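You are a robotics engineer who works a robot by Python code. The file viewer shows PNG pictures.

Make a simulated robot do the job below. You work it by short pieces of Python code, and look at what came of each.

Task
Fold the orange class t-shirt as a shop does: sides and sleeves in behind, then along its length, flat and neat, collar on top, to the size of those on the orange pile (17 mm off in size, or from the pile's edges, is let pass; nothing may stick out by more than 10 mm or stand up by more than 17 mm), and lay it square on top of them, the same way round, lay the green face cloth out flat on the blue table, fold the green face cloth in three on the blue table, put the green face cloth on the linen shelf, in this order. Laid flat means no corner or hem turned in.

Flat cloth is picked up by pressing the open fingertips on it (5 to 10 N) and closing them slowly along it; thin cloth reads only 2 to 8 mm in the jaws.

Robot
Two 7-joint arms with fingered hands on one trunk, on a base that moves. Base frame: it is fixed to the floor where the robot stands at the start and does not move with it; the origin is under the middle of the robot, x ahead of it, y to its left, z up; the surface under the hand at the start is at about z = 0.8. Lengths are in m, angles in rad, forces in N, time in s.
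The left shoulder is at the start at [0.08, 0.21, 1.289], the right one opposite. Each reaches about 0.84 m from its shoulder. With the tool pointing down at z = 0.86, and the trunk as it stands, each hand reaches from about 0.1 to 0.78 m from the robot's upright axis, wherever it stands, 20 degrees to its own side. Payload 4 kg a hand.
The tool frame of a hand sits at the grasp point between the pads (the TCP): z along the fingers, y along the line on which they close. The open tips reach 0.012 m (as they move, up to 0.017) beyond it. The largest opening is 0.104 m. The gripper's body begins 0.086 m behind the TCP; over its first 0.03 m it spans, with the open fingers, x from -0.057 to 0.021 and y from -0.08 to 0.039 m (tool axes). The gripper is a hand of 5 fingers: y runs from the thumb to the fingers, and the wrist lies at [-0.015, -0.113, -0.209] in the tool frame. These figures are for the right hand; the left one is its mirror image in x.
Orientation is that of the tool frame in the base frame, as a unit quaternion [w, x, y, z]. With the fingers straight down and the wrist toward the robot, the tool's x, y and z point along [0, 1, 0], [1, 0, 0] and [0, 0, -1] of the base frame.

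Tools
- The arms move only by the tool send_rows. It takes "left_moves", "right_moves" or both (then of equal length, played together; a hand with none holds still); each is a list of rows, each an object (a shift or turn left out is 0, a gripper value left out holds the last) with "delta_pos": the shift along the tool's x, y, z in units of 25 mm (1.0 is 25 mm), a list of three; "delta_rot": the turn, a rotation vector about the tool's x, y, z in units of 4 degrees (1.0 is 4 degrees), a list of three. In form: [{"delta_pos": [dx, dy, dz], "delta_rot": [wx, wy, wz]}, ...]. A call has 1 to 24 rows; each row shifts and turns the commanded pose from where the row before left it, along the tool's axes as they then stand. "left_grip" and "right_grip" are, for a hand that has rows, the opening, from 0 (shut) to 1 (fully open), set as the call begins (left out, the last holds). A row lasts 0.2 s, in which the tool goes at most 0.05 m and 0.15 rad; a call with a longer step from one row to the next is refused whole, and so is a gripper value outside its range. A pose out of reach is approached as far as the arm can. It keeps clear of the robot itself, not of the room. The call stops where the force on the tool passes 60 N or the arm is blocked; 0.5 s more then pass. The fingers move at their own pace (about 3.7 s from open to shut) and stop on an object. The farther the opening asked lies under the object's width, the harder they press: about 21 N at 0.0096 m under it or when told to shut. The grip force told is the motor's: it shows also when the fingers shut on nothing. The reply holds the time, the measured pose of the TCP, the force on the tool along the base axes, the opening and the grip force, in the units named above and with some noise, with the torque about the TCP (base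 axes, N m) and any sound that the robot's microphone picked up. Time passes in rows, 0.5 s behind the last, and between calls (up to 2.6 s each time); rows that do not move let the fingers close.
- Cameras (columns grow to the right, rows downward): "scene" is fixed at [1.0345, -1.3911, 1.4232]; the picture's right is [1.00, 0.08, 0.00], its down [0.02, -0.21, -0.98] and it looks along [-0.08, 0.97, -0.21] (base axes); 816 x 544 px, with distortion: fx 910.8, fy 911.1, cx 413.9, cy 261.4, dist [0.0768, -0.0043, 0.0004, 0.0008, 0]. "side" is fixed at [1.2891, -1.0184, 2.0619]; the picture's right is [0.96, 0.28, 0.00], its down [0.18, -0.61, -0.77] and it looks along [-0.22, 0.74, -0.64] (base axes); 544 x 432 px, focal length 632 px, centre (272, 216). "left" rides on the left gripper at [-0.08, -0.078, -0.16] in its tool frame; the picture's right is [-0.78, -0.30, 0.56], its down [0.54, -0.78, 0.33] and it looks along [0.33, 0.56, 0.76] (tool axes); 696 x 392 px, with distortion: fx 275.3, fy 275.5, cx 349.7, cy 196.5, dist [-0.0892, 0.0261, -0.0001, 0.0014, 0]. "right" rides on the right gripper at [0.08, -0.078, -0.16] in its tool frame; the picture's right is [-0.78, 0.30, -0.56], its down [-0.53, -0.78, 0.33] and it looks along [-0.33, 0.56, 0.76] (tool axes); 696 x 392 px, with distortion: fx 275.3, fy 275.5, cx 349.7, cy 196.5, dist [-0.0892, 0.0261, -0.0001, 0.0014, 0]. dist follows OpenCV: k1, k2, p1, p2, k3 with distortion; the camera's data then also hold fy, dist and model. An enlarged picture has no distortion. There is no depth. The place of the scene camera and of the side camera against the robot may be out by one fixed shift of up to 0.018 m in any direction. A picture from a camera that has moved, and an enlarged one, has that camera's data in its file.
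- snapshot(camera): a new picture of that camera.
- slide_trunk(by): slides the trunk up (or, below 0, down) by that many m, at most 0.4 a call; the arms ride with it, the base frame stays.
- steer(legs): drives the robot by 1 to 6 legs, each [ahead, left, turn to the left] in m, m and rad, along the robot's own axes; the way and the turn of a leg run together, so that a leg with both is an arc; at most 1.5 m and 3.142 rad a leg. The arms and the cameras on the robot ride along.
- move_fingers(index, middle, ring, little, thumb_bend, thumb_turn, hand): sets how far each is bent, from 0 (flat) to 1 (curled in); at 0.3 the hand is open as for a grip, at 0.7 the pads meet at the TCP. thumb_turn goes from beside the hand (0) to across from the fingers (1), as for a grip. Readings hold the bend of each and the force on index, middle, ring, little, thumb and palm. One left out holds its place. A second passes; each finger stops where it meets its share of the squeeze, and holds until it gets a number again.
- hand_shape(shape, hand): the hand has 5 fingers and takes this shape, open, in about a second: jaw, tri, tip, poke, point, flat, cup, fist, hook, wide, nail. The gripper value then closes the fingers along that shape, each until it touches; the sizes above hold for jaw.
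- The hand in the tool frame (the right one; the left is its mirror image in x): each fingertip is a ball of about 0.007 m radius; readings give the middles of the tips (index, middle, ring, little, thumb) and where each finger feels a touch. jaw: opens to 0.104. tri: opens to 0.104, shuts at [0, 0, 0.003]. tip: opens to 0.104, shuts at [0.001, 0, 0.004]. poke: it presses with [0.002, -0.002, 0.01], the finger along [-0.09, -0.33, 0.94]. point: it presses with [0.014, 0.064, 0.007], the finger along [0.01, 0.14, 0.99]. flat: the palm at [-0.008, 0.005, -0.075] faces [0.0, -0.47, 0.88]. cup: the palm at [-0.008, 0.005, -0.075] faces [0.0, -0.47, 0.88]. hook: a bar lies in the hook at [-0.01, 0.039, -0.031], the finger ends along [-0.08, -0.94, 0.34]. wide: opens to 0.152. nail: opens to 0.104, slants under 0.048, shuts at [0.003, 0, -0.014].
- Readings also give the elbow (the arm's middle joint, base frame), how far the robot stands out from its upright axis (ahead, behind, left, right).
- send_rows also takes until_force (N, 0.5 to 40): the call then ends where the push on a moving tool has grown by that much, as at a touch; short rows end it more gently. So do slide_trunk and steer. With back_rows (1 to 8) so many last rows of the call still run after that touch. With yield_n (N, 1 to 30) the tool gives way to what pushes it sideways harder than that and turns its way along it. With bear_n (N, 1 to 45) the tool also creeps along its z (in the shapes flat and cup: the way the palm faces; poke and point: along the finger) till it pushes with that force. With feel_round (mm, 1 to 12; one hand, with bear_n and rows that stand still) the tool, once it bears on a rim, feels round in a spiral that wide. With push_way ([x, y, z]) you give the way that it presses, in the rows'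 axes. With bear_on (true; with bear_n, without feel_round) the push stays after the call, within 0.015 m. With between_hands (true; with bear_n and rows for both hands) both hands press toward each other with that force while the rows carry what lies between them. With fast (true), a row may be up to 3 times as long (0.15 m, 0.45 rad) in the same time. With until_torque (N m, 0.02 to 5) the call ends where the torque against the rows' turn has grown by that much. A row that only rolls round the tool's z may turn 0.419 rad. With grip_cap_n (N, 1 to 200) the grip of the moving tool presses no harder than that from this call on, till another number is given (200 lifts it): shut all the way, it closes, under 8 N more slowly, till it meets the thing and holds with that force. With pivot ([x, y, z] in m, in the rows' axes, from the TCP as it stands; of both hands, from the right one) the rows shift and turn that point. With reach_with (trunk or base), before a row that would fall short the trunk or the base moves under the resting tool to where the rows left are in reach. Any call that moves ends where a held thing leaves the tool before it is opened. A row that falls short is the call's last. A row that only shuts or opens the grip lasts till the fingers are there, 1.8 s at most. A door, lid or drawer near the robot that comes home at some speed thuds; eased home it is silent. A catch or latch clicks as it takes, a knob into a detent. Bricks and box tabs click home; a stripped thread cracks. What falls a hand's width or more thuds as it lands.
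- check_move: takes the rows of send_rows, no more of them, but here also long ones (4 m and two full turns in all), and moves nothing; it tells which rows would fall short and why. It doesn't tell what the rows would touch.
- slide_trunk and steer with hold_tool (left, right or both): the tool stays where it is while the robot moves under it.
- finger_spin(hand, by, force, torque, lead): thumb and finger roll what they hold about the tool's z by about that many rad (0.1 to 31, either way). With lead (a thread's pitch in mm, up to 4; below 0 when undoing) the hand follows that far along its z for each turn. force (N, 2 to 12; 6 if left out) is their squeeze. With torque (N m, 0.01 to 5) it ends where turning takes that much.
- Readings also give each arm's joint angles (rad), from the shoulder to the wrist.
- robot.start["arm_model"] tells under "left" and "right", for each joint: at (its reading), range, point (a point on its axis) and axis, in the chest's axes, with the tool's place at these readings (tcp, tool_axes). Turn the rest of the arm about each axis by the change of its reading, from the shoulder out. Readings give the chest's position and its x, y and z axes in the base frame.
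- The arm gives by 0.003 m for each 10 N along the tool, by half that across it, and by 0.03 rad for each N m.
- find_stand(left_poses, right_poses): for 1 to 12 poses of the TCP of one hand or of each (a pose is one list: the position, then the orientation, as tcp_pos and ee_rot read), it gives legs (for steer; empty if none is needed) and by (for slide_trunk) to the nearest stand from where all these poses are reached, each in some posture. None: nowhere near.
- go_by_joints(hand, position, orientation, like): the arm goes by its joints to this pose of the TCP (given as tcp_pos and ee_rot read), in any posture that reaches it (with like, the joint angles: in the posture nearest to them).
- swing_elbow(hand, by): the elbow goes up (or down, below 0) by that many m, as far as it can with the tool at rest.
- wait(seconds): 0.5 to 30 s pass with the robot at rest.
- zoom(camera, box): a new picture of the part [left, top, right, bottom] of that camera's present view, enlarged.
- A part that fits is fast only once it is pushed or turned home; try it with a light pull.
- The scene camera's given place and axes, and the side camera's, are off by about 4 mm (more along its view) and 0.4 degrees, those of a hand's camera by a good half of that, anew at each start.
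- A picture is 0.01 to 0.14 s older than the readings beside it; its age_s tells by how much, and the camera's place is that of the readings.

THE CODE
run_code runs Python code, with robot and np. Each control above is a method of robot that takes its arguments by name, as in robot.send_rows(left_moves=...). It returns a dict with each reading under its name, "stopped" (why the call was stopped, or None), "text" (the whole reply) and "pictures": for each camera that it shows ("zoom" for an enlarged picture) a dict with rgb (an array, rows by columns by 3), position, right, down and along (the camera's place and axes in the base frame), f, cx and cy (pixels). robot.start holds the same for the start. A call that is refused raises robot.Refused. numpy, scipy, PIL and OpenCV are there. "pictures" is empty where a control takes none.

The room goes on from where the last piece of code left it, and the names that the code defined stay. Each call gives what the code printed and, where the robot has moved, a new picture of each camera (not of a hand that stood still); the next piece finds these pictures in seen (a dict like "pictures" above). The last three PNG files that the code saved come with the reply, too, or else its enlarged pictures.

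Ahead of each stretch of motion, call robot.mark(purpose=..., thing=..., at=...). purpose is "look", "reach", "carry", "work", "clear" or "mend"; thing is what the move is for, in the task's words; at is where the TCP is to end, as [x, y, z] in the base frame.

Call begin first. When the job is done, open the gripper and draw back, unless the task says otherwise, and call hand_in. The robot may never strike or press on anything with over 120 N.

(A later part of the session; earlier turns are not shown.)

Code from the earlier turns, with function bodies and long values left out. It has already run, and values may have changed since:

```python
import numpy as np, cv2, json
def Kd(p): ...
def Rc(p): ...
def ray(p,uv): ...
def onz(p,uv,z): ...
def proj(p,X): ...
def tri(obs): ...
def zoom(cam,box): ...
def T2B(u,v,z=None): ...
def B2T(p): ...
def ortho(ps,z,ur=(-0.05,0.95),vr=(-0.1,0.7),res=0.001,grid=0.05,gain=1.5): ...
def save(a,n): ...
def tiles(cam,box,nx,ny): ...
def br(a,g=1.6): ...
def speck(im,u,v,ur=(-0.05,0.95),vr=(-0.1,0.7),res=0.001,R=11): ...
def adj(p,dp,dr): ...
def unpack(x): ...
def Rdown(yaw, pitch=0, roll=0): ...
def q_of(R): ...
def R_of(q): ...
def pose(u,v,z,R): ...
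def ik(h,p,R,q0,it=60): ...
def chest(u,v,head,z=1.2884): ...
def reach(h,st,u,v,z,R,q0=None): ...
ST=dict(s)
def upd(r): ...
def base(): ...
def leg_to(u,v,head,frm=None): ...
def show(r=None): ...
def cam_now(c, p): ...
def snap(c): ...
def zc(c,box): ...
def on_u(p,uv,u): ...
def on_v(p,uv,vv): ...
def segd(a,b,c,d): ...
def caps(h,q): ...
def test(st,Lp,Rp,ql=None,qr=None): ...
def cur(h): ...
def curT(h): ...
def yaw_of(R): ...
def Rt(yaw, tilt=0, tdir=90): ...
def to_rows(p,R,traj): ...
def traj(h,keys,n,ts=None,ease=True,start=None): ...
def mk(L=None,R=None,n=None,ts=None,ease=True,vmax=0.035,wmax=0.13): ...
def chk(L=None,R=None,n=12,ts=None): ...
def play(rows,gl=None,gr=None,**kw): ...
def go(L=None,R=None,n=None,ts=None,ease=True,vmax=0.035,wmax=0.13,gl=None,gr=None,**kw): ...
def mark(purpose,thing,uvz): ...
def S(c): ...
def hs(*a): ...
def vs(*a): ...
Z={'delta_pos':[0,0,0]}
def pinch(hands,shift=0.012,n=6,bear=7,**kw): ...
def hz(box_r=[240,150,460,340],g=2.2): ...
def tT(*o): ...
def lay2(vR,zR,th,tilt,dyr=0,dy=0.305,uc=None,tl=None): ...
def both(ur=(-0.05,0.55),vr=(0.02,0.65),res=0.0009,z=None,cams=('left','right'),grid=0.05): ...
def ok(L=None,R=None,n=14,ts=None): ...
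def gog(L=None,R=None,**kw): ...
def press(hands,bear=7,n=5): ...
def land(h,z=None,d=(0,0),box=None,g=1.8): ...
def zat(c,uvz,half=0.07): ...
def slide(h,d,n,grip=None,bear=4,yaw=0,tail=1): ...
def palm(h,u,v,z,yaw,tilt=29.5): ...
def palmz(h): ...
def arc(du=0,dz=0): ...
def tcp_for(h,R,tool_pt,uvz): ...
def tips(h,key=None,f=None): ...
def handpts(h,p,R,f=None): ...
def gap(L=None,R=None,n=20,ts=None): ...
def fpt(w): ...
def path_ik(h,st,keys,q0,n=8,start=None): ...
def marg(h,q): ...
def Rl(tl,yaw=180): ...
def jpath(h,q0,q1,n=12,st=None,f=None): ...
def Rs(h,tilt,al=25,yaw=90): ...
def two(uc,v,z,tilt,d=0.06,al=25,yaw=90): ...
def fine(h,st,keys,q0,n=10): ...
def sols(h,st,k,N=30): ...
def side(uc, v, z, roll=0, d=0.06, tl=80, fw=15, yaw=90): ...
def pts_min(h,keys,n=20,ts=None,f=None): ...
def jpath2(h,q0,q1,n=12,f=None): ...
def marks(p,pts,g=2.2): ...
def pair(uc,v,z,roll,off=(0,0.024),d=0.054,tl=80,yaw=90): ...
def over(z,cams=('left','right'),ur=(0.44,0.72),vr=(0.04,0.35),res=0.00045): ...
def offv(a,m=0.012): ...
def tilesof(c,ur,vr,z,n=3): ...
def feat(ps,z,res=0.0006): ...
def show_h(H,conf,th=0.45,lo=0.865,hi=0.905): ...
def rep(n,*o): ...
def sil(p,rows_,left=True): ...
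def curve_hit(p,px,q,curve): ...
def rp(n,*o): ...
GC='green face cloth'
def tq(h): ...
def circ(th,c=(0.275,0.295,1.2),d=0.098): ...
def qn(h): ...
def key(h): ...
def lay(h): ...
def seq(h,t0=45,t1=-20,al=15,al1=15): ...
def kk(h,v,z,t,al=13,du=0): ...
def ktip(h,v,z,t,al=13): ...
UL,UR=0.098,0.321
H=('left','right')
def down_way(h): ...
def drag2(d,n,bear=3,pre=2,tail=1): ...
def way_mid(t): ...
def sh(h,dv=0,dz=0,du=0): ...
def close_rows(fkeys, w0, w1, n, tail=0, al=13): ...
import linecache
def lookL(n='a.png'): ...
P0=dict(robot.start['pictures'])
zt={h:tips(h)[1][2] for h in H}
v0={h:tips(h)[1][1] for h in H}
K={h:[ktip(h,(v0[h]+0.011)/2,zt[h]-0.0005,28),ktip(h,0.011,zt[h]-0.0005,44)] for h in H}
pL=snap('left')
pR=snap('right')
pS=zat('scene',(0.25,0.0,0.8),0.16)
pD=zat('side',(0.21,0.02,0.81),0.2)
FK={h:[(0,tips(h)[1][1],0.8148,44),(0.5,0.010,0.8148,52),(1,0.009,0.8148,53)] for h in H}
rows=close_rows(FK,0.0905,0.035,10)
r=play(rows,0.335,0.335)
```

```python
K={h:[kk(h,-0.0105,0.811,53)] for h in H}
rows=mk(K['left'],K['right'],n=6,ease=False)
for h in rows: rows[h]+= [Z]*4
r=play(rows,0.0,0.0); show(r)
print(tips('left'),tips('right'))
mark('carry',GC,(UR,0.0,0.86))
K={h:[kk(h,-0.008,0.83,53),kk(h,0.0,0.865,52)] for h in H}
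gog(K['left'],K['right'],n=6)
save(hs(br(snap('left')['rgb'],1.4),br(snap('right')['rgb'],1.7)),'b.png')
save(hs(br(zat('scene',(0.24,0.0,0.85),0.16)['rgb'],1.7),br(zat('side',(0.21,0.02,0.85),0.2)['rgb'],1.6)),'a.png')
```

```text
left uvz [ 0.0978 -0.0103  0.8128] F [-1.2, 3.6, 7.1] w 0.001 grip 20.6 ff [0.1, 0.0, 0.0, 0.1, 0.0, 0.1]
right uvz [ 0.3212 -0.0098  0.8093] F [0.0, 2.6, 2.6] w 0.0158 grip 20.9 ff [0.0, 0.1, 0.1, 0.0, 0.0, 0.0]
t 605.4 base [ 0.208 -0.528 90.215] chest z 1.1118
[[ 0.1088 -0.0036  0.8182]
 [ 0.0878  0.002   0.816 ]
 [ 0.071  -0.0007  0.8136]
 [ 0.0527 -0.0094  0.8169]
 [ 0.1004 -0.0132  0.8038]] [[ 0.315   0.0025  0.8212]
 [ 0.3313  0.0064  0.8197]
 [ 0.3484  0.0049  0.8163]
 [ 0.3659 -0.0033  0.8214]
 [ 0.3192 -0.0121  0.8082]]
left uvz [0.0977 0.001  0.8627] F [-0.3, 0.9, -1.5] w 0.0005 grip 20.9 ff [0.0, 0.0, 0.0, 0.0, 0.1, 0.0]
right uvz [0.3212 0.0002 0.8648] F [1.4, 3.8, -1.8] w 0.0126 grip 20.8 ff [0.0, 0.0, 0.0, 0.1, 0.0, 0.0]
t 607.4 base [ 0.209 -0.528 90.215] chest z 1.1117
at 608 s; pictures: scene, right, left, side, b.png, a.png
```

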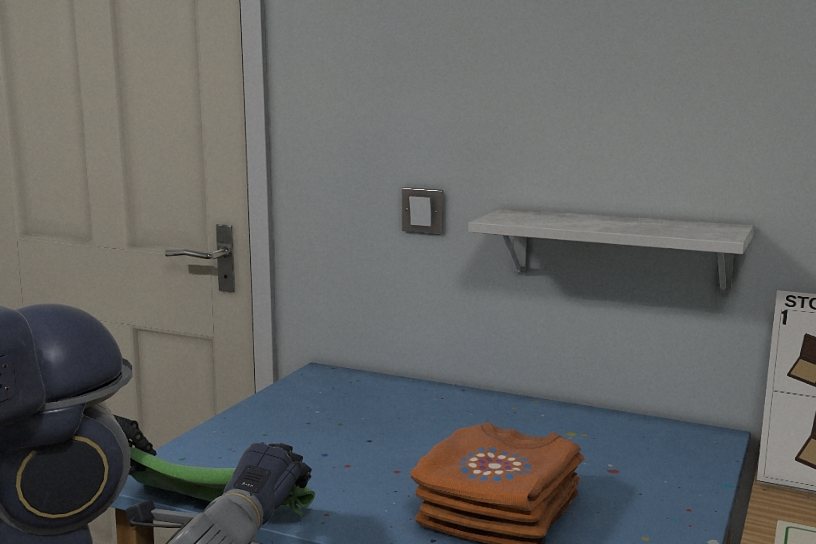

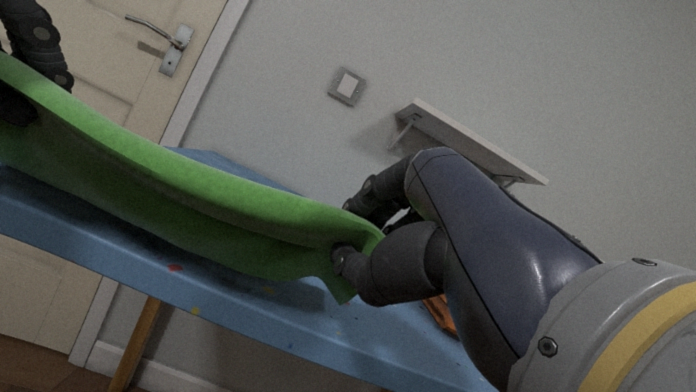

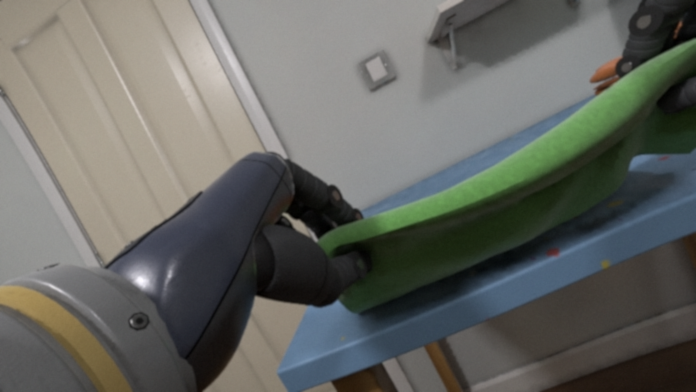

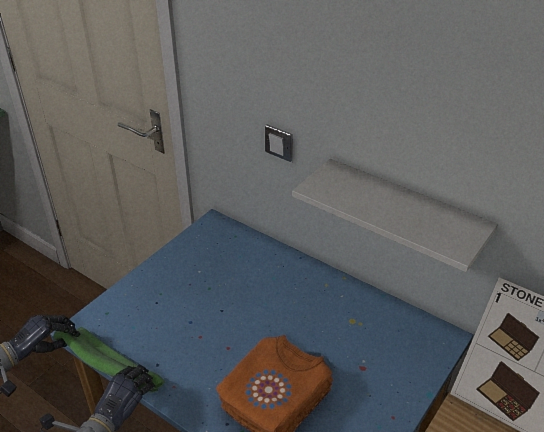

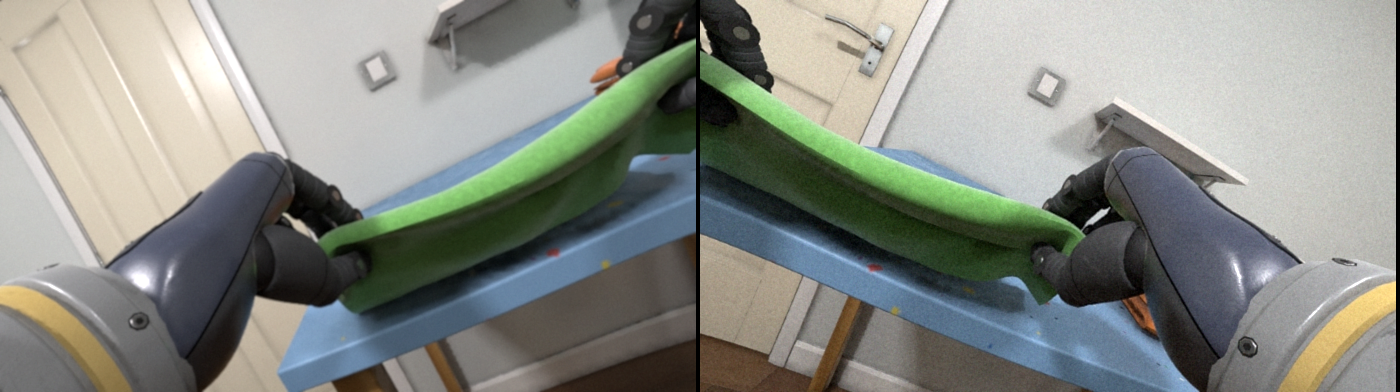

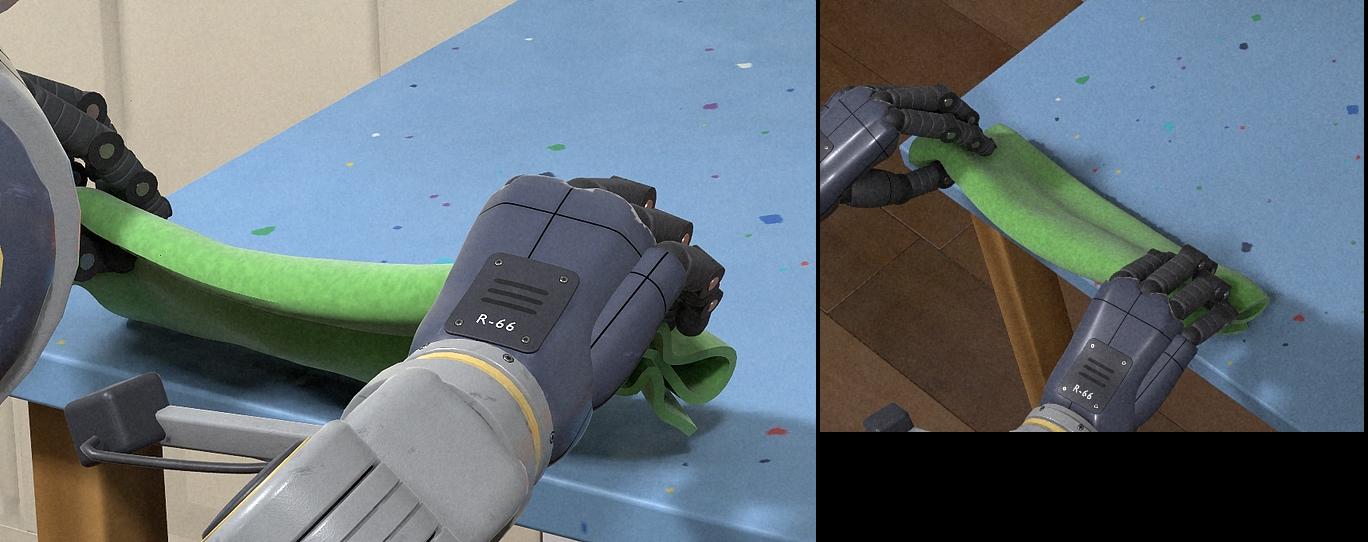

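```python
pS=zat('scene',(0.65,0.55,1.15),0.27); pD=zat('side',(0.65,0.55,1.15),0.27); pR=zc('right',[380,85,560,200]); pL=zc('left',[415,0,595,100])
save(hs(br(pS['rgb'],1.5),br(pD['rgb'],1.5)),'a.png'); save(hs(br(pL['rgb'],1.3),br(pR['rgb'],1.5)),'b.png')
print(ST['trunk travel left (down, up)'])
```

```text
[-0.487, 0.353]
at 608 s; pictures: a.png, b.png
```

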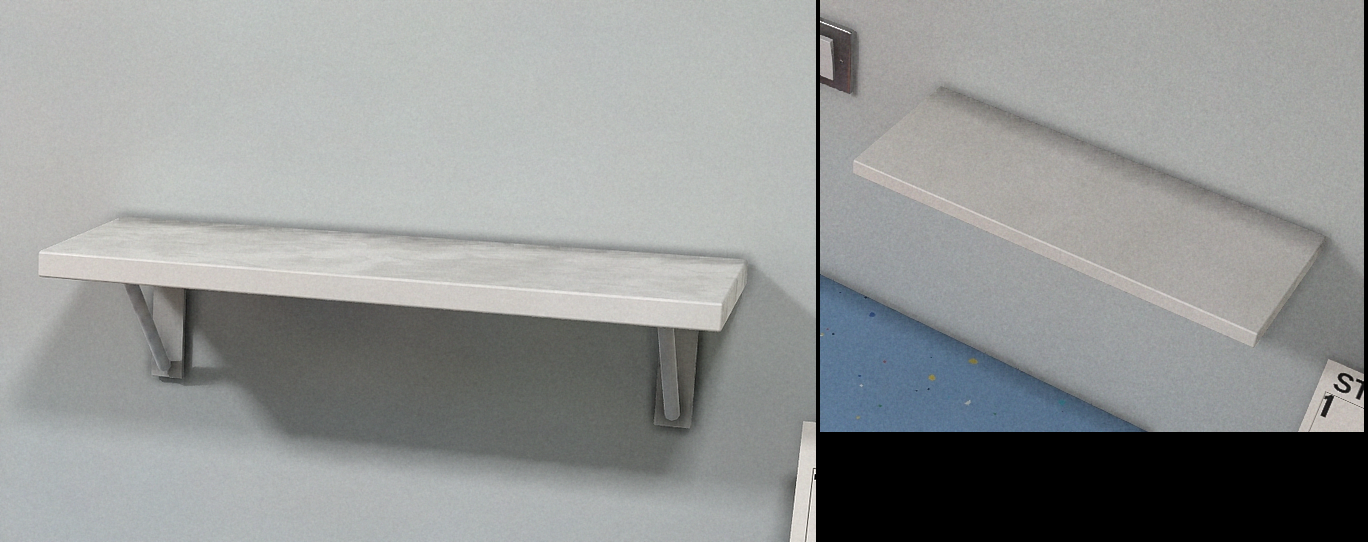

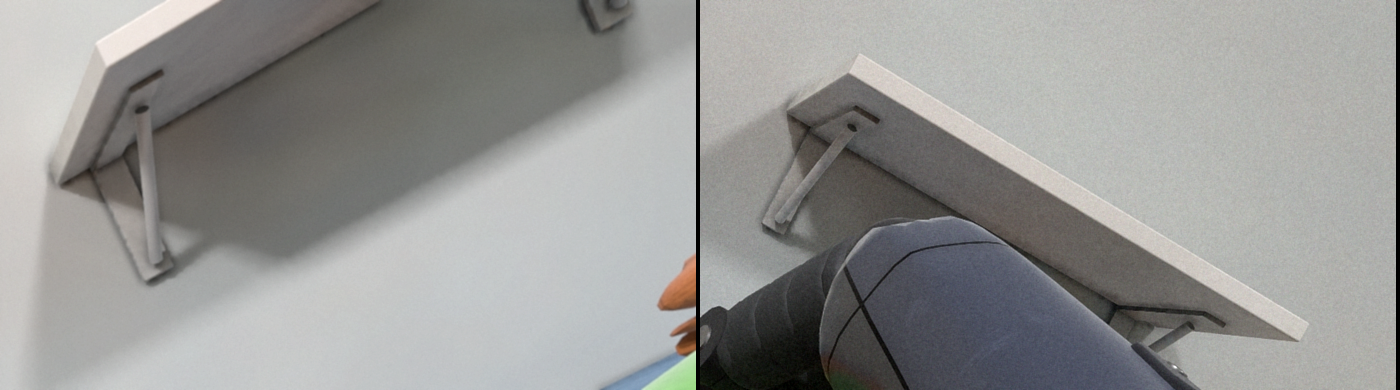

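```python
rp('front left',(pS,(39,253)),(pD,(33,161)),(pL,(96,43)),(pR,(161,54)))
rp('front right',(pS,(722,304)),(pD,(437,335)),(pR,(608,323)))
rp('back left',(pS,(118,218)),(pD,(121,88)))
rp('back right',(pS,(745,264)),(pD,(504,237)))
st=(*base(),ST['chest position'][2])
def kS(h,v,z,t,uc=0.635,al=13): return (uc+(-0.1115 if h=='left' else 0.1115),v,z,Rs(h,t,al,90))
for b in((0.60,-0.19),(0.635,-0.22),(0.57,-0.16)):
  for h in H:
    k=key(h); k0=(k[0]+b[0]-st[0],k[1]+b[1]-st[1],k[2]+0.35,k[3])
    Ks=[k0,kS(h,0.43,1.25,53),kS(h,0.55,1.235,53),kS(h,0.55,1.18,45),kS(h,0.55,1.176,28),kS(h,0.52,1.178,8),kS(h,0.50,1.24,12),kS(h,0.35,1.25,25)]
    Q,e,m,dq,el=fine(h,(*b,90,st[3]+0.35),Ks,qn(h),n=8); print(b,h,round(e,4),round(m,2),round(dq,2),'j6',np.round(Q[7::8,5],2),'j4',np.round(Q[7::8,3],2),np.round(el[23],2))
```

```text
front left [0.412 0.475 1.157] [0.3, 0.8, 2.0, 1.3]
front right [0.851 0.481 1.157] [0.4, 0.9, 0.7]
back left  [0.409 0.645 1.156] [1.8, 1.8]
back right [0.848 0.651 1.155] [0.4, 0.4]
(0.6, -0.19) left 0.0002 0.54 0.13 j6 [-0.61 -0.41 -0.4  -0.5  -0.67 -0.76 -1.07] j4 [1.68 1.14 1.05 1.04 0.99 1.22 1.98] [0.28 0.09 1.26]
(0.6, -0.19) right 0.0003 0.55 0.11 j6 [-0.31 -0.12 -0.17 -0.56 -0.99 -1.12 -1.16] j4 [1.71 1.17 1.08 1.07 1.02 1.25 2.01] [0.88 0.04 1.21]
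(0.635, -0.22) left 0.0003 0.35 0.2 j6 [-0.51 -0.27 -0.26 -0.33 -0.43 -0.41 -0.82] j4 [1.59 1.01 0.91 0.88 0.82 1.08 1.9 ] [0.32 0.07 1.27]
(0.635, -0.22) right 0.0003 0.67 0.33 j6 [-0.31 -0.09 -0.14 -0.44 -0.81 -0.92 -1.06] j4 [1.59 1.01 0.91 0.88 0.82 1.08 1.89] [0.9  0.04 1.23]
(0.57, -0.16) left 0.0002 0.51 0.11 j6 [-0.69 -0.52 -0.5  -0.64 -0.85 -0.97 -1.25] j4 [1.75 1.26 1.17 1.17 1.13 1.34 2.05] [0.26 0.1  1.25]
(0.57, -0.16) right 0.0003 0.45 0.11 j6 [-0.38 -0.17 -0.23 -0.66 -1.11 -1.24 -1.23] j4 [1.81 1.31 1.23 1.22 1.19 1.39 2.12] [0.85 0.03 1.19]
at 608 s; pictures: none, as the robot has not moved
```

```python
mark('carry',GC,(0.693,0.358,1.215))
r=upd(robot.slide_trunk(by=0.35)); show(r)
r=upd(robot.steer(legs=[leg_to(0.58,-0.175,90)])); show(r)
print(B2T(np.array(ST['left_elbow'])),B2T(np.array(ST['right_elbow'])))
```

```text
left uvz [0.0974 0.0016 1.2116] F [0.0, 0.8, 0.8] w 0.0003 grip 21.5 ff [0.1, 0.0, 0.0, 0.0, 0.0, 0.0]
right uvz [0.3205 0.0003 1.214 ] F [0.9, 1.4, 0.0] w 0.0125 grip 21.6 ff [0.0, 0.1, 0.1, 0.1, 0.0, 0.0]
t 613.0 base [ 0.208 -0.528 90.215] chest z 1.4617
left uvz [0.4699 0.3567 1.2119] F [-1.0, 0.9, -1.7] w 0.0003 grip 20.9 ff [0.1, 0.0, 0.0, 0.0, 0.1, 0.0]
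right uvz [0.6934 0.3556 1.2139] F [-0.9, 2.4, 1.1] w 0.0125 grip 20.6 ff [0.1, 0.0, 0.0, 0.0, 0.1, 0.0]
t 616.6 base [ 0.582 -0.167 89.929] chest z 1.4616
[ 0.1979 -0.086   1.215 ] [ 0.7492 -0.1655  1.173 ]
at 617 s; pictures: scene, right, left, side
```

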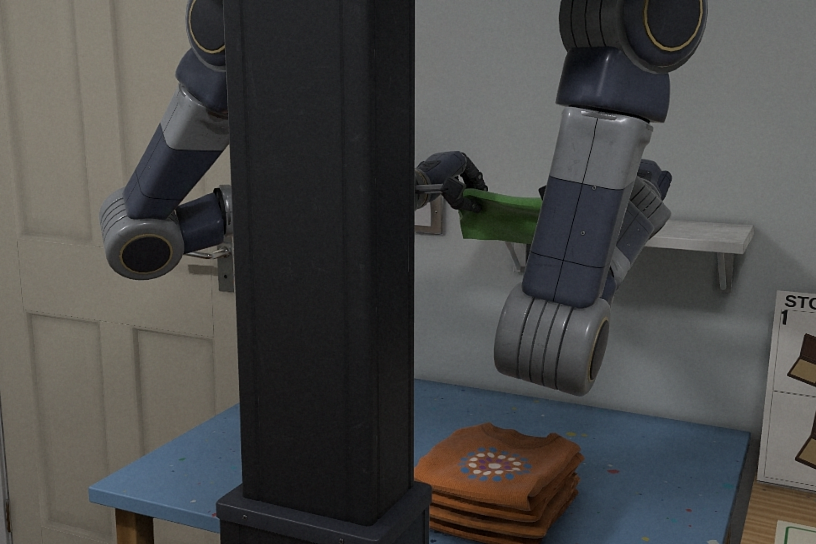

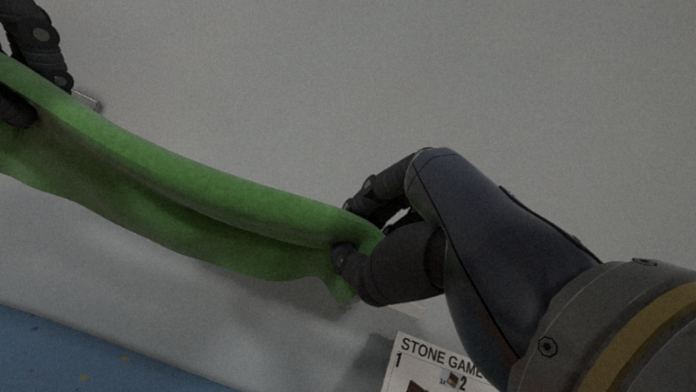

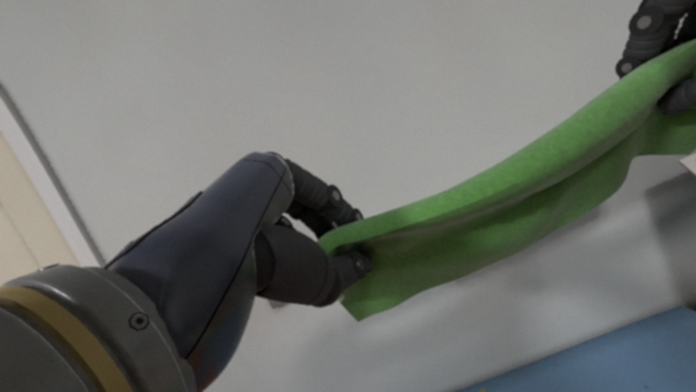

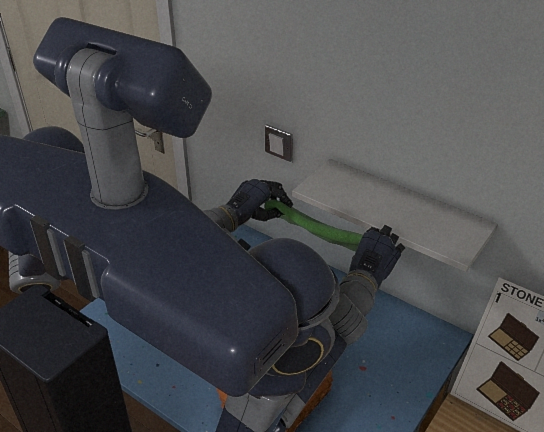

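```python
pL=snap('left');pR=snap('right');pS=zat('scene',(0.54,0.36,1.19),0.13);pD=zat('side',(0.58,0.37,1.19),0.2)
save(hs(br(pS['rgb'],1.9),br(pD['rgb'],1.8)),'a.png'); save(hs(br(pL['rgb'],1.6),br(pR['rgb'],1.9)),'b.png')
```

```text
at 619 s; pictures: a.png, b.png
```

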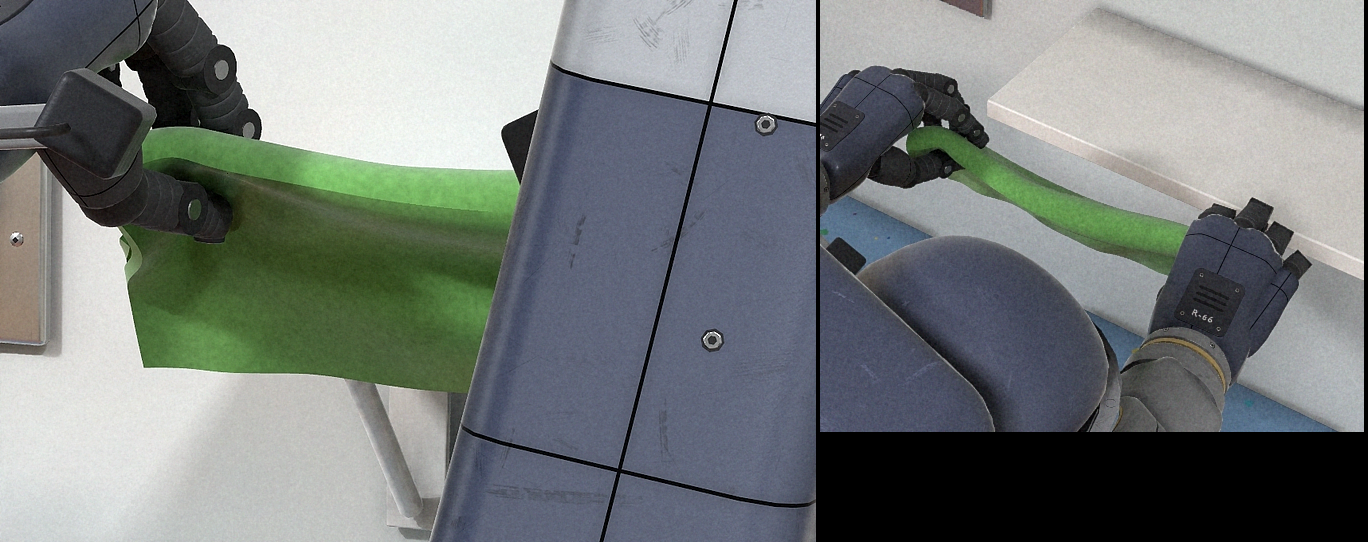

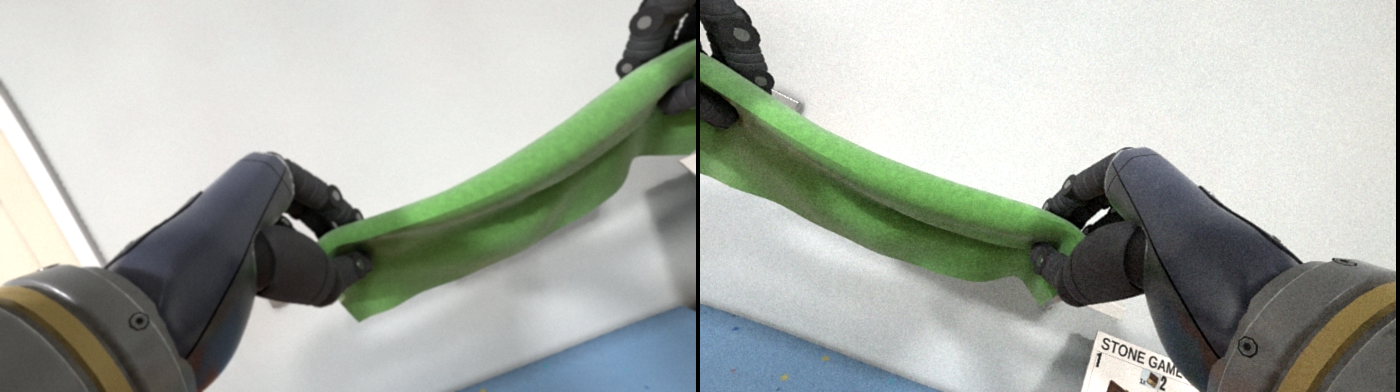

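```python
rp('hem corner L',(pS,(143,367)),(pL,(358,321)))
hem=[(143,367),(250,373),(340,377),(400,385),(462,392)]
for px in [(395,306),(430,286),(470,270),(520,246)]: print(px,curve_hit(pL,px,pS,hem))
for px in [(20,188),(80,205),(120,222),(180,252)]: print('R',px,curve_hit(pR,px,pS,hem))
rp('hem corner R',(pR,(342,304)),(pL,(696,152)))
for px in [(560,226),(615,190),(632,157),(670,153)]: print(px,curve_hit(pL,px,pR,[(180,252),(230,272),(280,281),(315,276),(342,304)]))
```

```text
hem corner L [0.438 0.38  1.148] [1.3, 1.3]
(395, 306) (array([0.472, 0.374, 1.15 ]), 0.0)
(430, 286) (array([0.504, 0.383, 1.15 ]), 0.1)
(470, 270) (array([0.537, 0.381, 1.149]), 0.0)
(520, 246) (array([0.566, 0.344, 1.163]), 6.6)
R (20, 188) (array([0.472, 0.368, 1.152]), 0.0)
R (80, 205) (array([0.5  , 0.384, 1.15 ]), 0.1)
R (120, 222) (array([0.529, 0.389, 1.148]), 0.1)
R (180, 252) (array([0.57 , 0.373, 1.152]), 15.8)
hem corner R [0.718 0.383 1.162] [2.3, 2.3]
(560, 226) (array([0.602, 0.359, 1.163]), 0.0)
(615, 190) (array([0.649, 0.366, 1.166]), 0.0)
(632, 157) (array([0.685, 0.39 , 1.173]), 0.0)
(670, 153) (array([0.665, 0.339, 1.185]), 0.1)
at 619 s; pictures: none, as the robot has not moved
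```

```python
UL,UR=0.63-0.1117,0.63+0.1117; U={'left':UL,'right':UR}; ZS=1.157
dz={'left':0.004,'right':-0.003}
K={h:[(curT(h)[0]+0.02,0.41,1.24,Rs(h,53,13,90)),kk(h,0.51,1.247,53),kk(h,0.575,1.236+dz[h],53),kk(h,0.582,1.222+dz[h],53),kk(h,0.570,1.205+dz[h],52),kk(h,0.553,1.19,49)] for h in H}
ts=[0.2,0.45,0.66,0.77,0.88,1]
print(gap(K['left'],K['right'],n=8,ts=ts))
mark('carry',GC,K['right'][-1][:3])
gog(K['left'],K['right'],ts=ts,n=24)
print(tips('left'),tips('right'))
pL=snap('left');pR=snap('right');pS=zat('scene',(0.63,0.55,1.18),0.2);pD=zat('side',(0.63,0.55,1.17),0.23)
save(hs(br(pS['rgb'],1.7),br(pD['rgb'],1.6)),'a.png'); save(hs(br(pL['rgb'],1.5),br(pR['rgb'],1.8)),'b.png')
```

```text
[0.14  0.14  0.139 0.139 0.14  0.14  0.14  0.139]
left uvz [0.5184 0.5517 1.1911] F [-0.2, 3.3, -0.8] w 0.0003 grip 21.1 ff [0.0, 0.0, 0.1, 0.0, 0.0, 0.1]
right uvz [0.742  0.5516 1.1913] F [2.1, 4.0, 1.0] w 0.0115 grip 20.9 ff [0.1, 0.0, 0.0, 0.0, 0.0, 0.0]
t 624.6 base [ 0.582 -0.167 89.929] chest z 1.4615
[[0.5293 0.5588 1.1959]
 [0.5087 0.5616 1.1926]
 [0.4918 0.5537 1.1875]
 [0.4732 0.552  1.1949]
 [0.5217 0.5472 1.1828]] [[0.7333 0.5642 1.2011]
 [0.7505 0.5672 1.2   ]
 [0.7695 0.5648 1.1948]
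 [0.7862 0.5581 1.2017]
 [0.7386 0.5484 1.1889]]
at 625 s; pictures: scene, right, left, side, a.png, b.png
```

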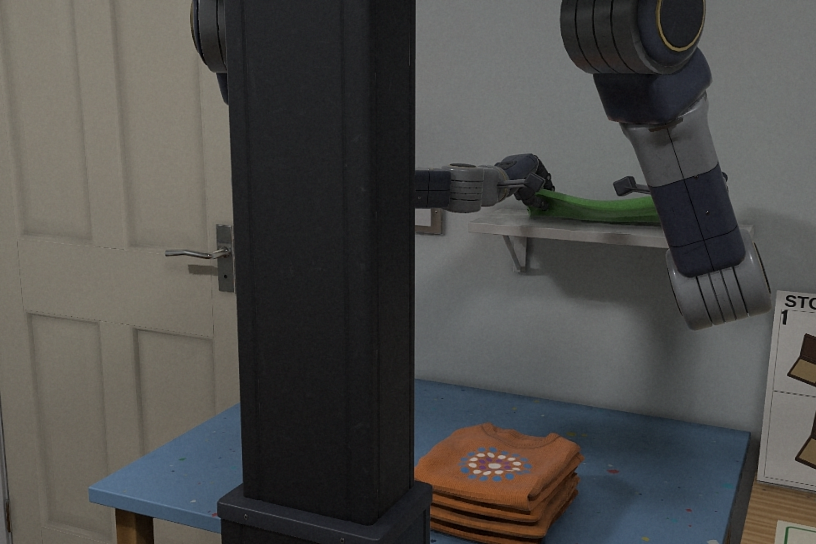

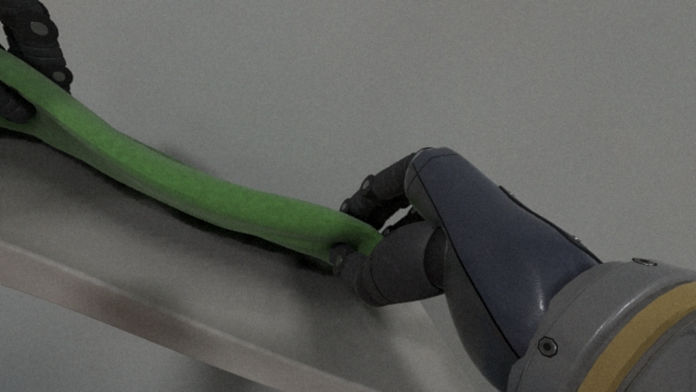

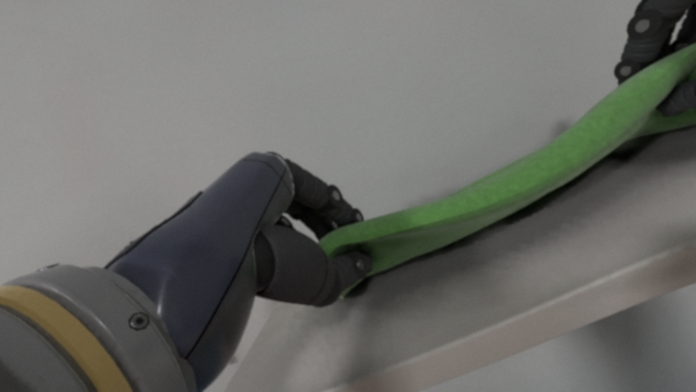

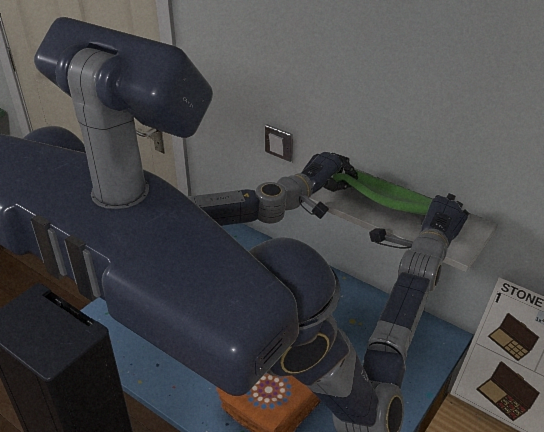

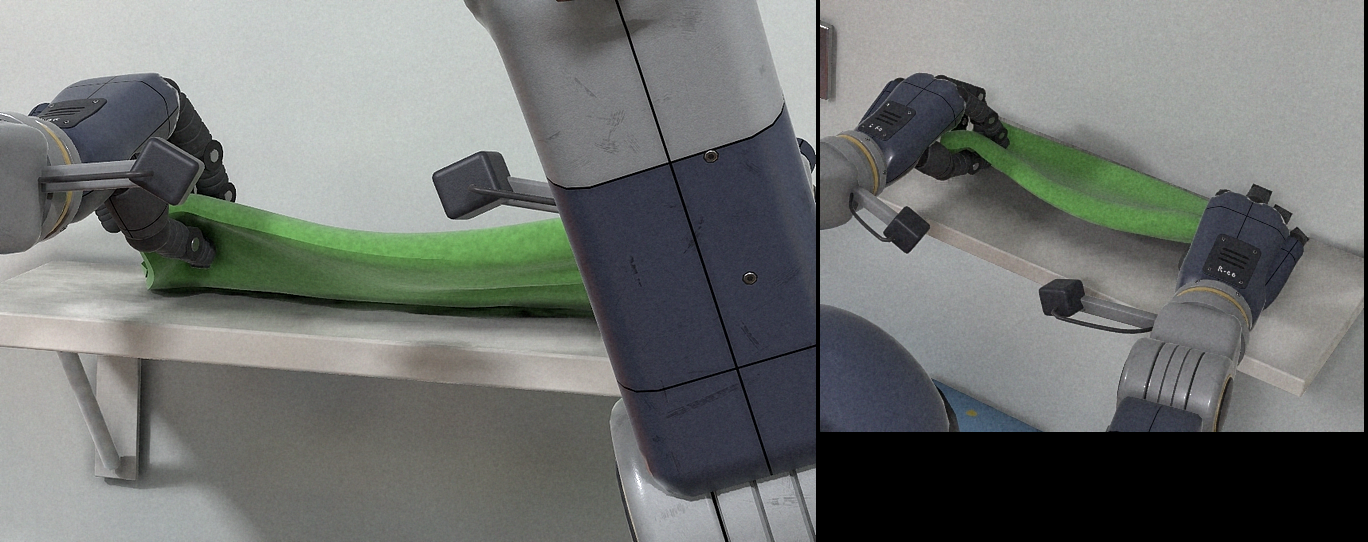

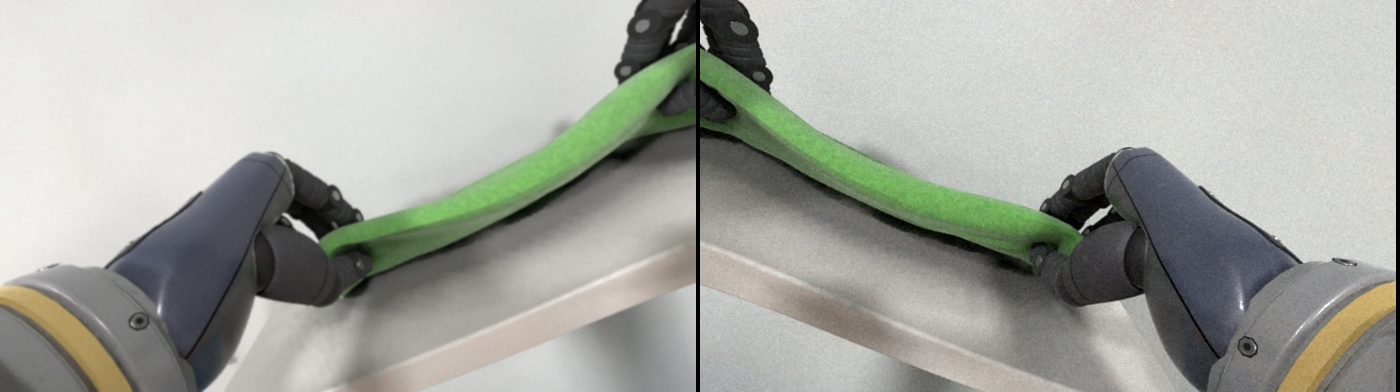

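```python
print('front edge',[np.round(B2T(onz(pL,px,ZS)),3) for px in[(340,385),(520,316),(690,246)]],[np.round(B2T(onz(pR,px,ZS)),3) for px in[(5,243),(180,312),(360,385)]])
K={'left':[kk('left',0.545,1.182,44),kk('left',0.540,1.176,36)],'right':[kk('right',0.542,1.180,44),kk('right',0.536,1.172,36)]}
for h in H: print(tips(h,K[h][-1]))
mark('carry',GC,K['right'][-1][:3])
gog(K['left'],K['right'],n=6)
print(tips('left'),tips('right'))
pL=snap('left');pR=snap('right');pS=zat('scene',(0.63,0.55,1.18),0.2);pD=zat('side',(0.63,0.55,1.17),0.23)
save(hs(br(pS['rgb'],1.7),br(pD['rgb'],1.6)),'a.png'); save(hs(br(pL['rgb'],1.5),br(pR['rgb'],1.8)),'b.png')
```

```text
front edge [array([0.499, 0.473, 1.157]), array([0.585, 0.473, 1.157]), array([0.653, 0.472, 1.157])] [array([0.603, 0.477, 1.157]), array([0.674, 0.479, 1.157]), array([0.762, 0.478, 1.157])]
[[0.5293 0.548  1.1791]
 [0.5086 0.55   1.1752]
 [0.4917 0.5412 1.172 ]
 [0.4731 0.5412 1.1794]
 [0.5216 0.5337 1.169 ]]
[[0.733  0.5504 1.1787]
 [0.7503 0.5532 1.177 ]
 [0.7693 0.5497 1.1724]
 [0.786  0.5447 1.1806]
 [0.7383 0.5323 1.1704]]
left uvz [0.5176 0.5399 1.1777] F [1.1, 3.4, 3.8] w 0.0 grip 21.1 ff [0.1, 0.0, 0.1, 0.0, 0.0, 0.1]
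right uvz [0.7416 0.5364 1.1747] F [0.2, 3.7, 3.7] w 0.011 grip 21.1 ff [0.0, 0.1, 0.0, 0.0, 0.0, 0.0]
t 626.3 base [ 0.582 -0.167 89.929] chest z 1.4615
[[0.5284 0.5473 1.1807]
 [0.508  0.55   1.1769]
 [0.4906 0.5433 1.1738]
 [0.4724 0.5413 1.1812]
 [0.5201 0.5343 1.1708]] [[0.7323 0.5507 1.1809]
 [0.7498 0.5533 1.1797]
 [0.7673 0.5494 1.176 ]
 [0.786  0.5441 1.1827]
 [0.7391 0.533  1.1718]]
at 626 s; pictures: scene, right, left, side, a.png, b.png
```

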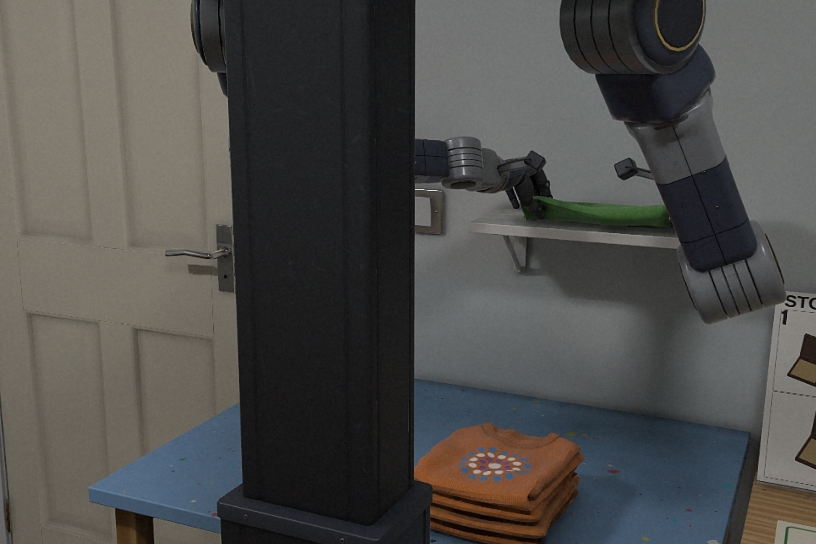

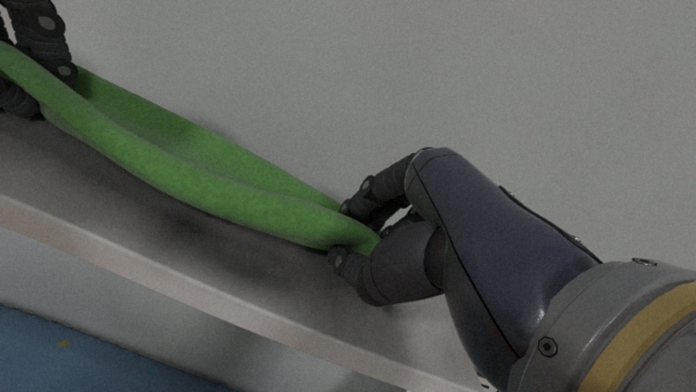

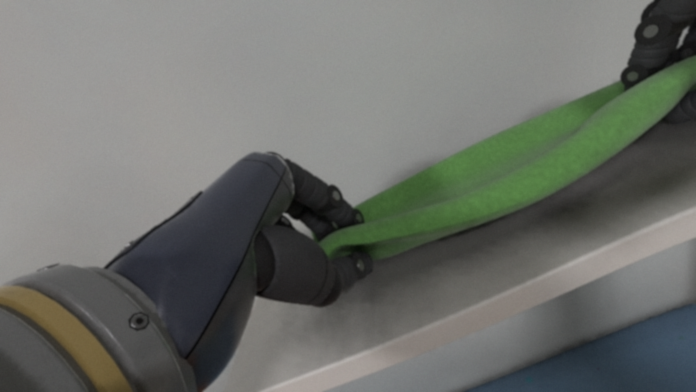

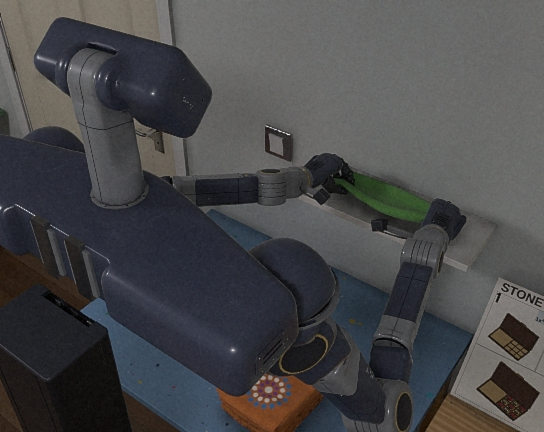

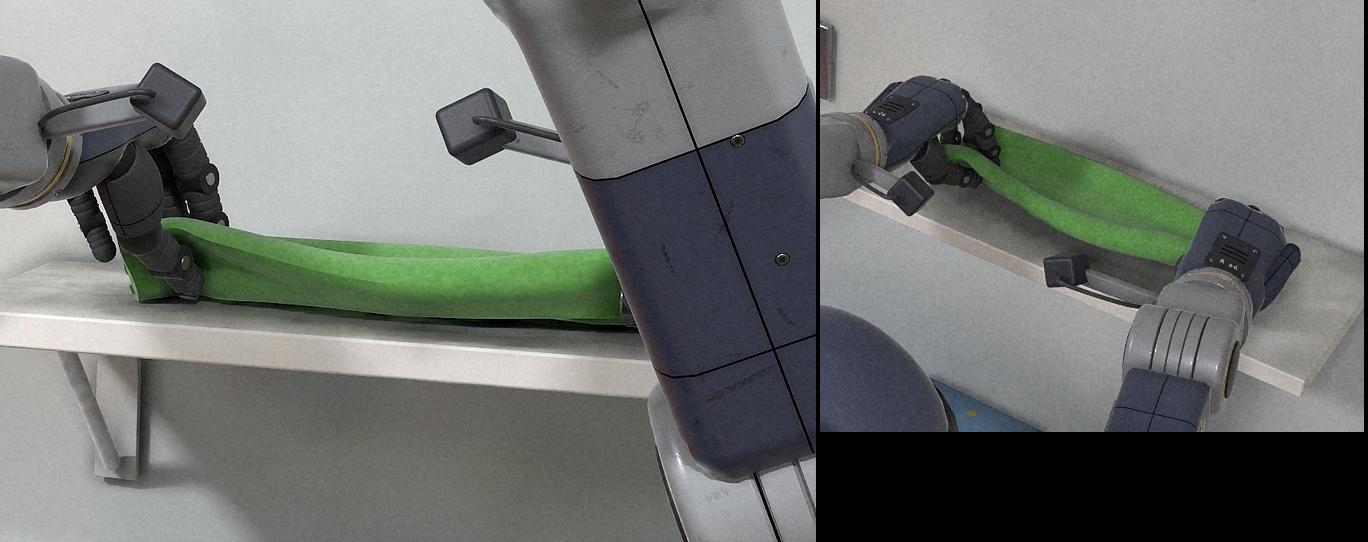

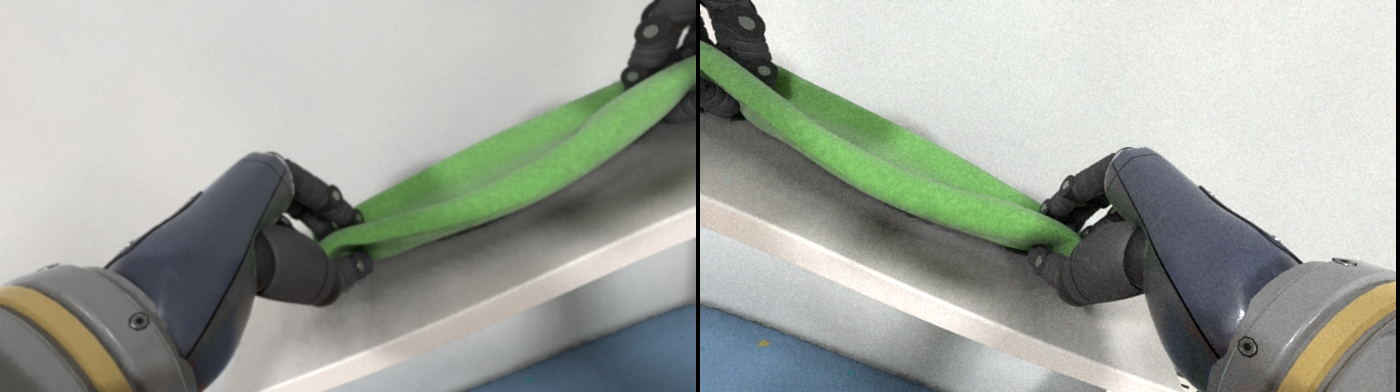

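```python
rows={}; tl=[28.5,21,16,13,11,9.5,8.5,8,7.5,7,7]
for h in H:
    f0=np.array(ST[h+'_fingertips'])[1]; p0=tips(h)[1]; P=[]
    for i,t in enumerate(tl):
        f=f0.copy(); f[1]=min(0.040,max(f0[1],0.007+0.015*0.2*(i+1))); f[2]=f0[2]+(0.0037-f0[2])*min(1,(i+1)/4)
        R=Rs(h,t,13,90); k=tcp_for(h,R,f,(0,p0[1],p0[2]+(1.1775-p0[2])*min(1,(i+1)/4))); P.append((T2B(U[h],k[1],k[2]),R))
    rows[h+'_moves']=to_rows(*cur(h),P); print(h,f0,np.round(B2T(P[-1][0]),3))
print(robot.check_move(**rows)['text'][:30])
mark('clear',GC,B2T(P[-1][0]))
r=play(rows,0.635,0.635); show(r)
print(tips('left'),tips('right'))
pL=snap('left');pR=snap('right');pS=zat('scene',(0.63,0.55,1.18),0.2);pD=zat('side',(0.63,0.55,1.17),0.23)
save(hs(br(pS['rgb'],1.7),br(pD['rgb'],1.6)),'a.png'); save(hs(br(pL['rgb'],1.5),br(pR['rgb'],1.8)),'b.png')
```

```text
left [0.0109 0.0076 0.0042] [0.518 0.51  1.179]
right [-0.0094  0.0166  0.004 ] [0.742 0.513 1.178]
every row is in reach
left fin
left uvz [0.5186 0.5103 1.1779] F [-2.3, 0.2, 3.0] w 0.0656 grip 0.0 ff [0.0, 0.0, 0.0, 0.0, 0.0, 0.1]
right uvz [0.7412 0.5129 1.177 ] F [0.3, 4.2, 1.9] w 0.067 grip 0.0 ff [0.0, 0.0, 0.0, 0.0, 0.0, 0.0]
t 629.1 base [ 0.582 -0.167 89.929] chest z 1.4621
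[[0.5248 0.5502 1.18  ]
 [0.5091 0.5509 1.1756]
 [0.4913 0.5509 1.1759]
 [0.474  0.553  1.185 ]
 [0.5192 0.4699 1.17  ]] [[0.7345 0.5526 1.1791]
 [0.7513 0.5527 1.1758]
 [0.7674 0.5539 1.176 ]
 [0.7854 0.5551 1.1843]
 [0.7402 0.4723 1.1695]]
at 629 s; pictures: scene, right, left, side, a.png, b.png
```

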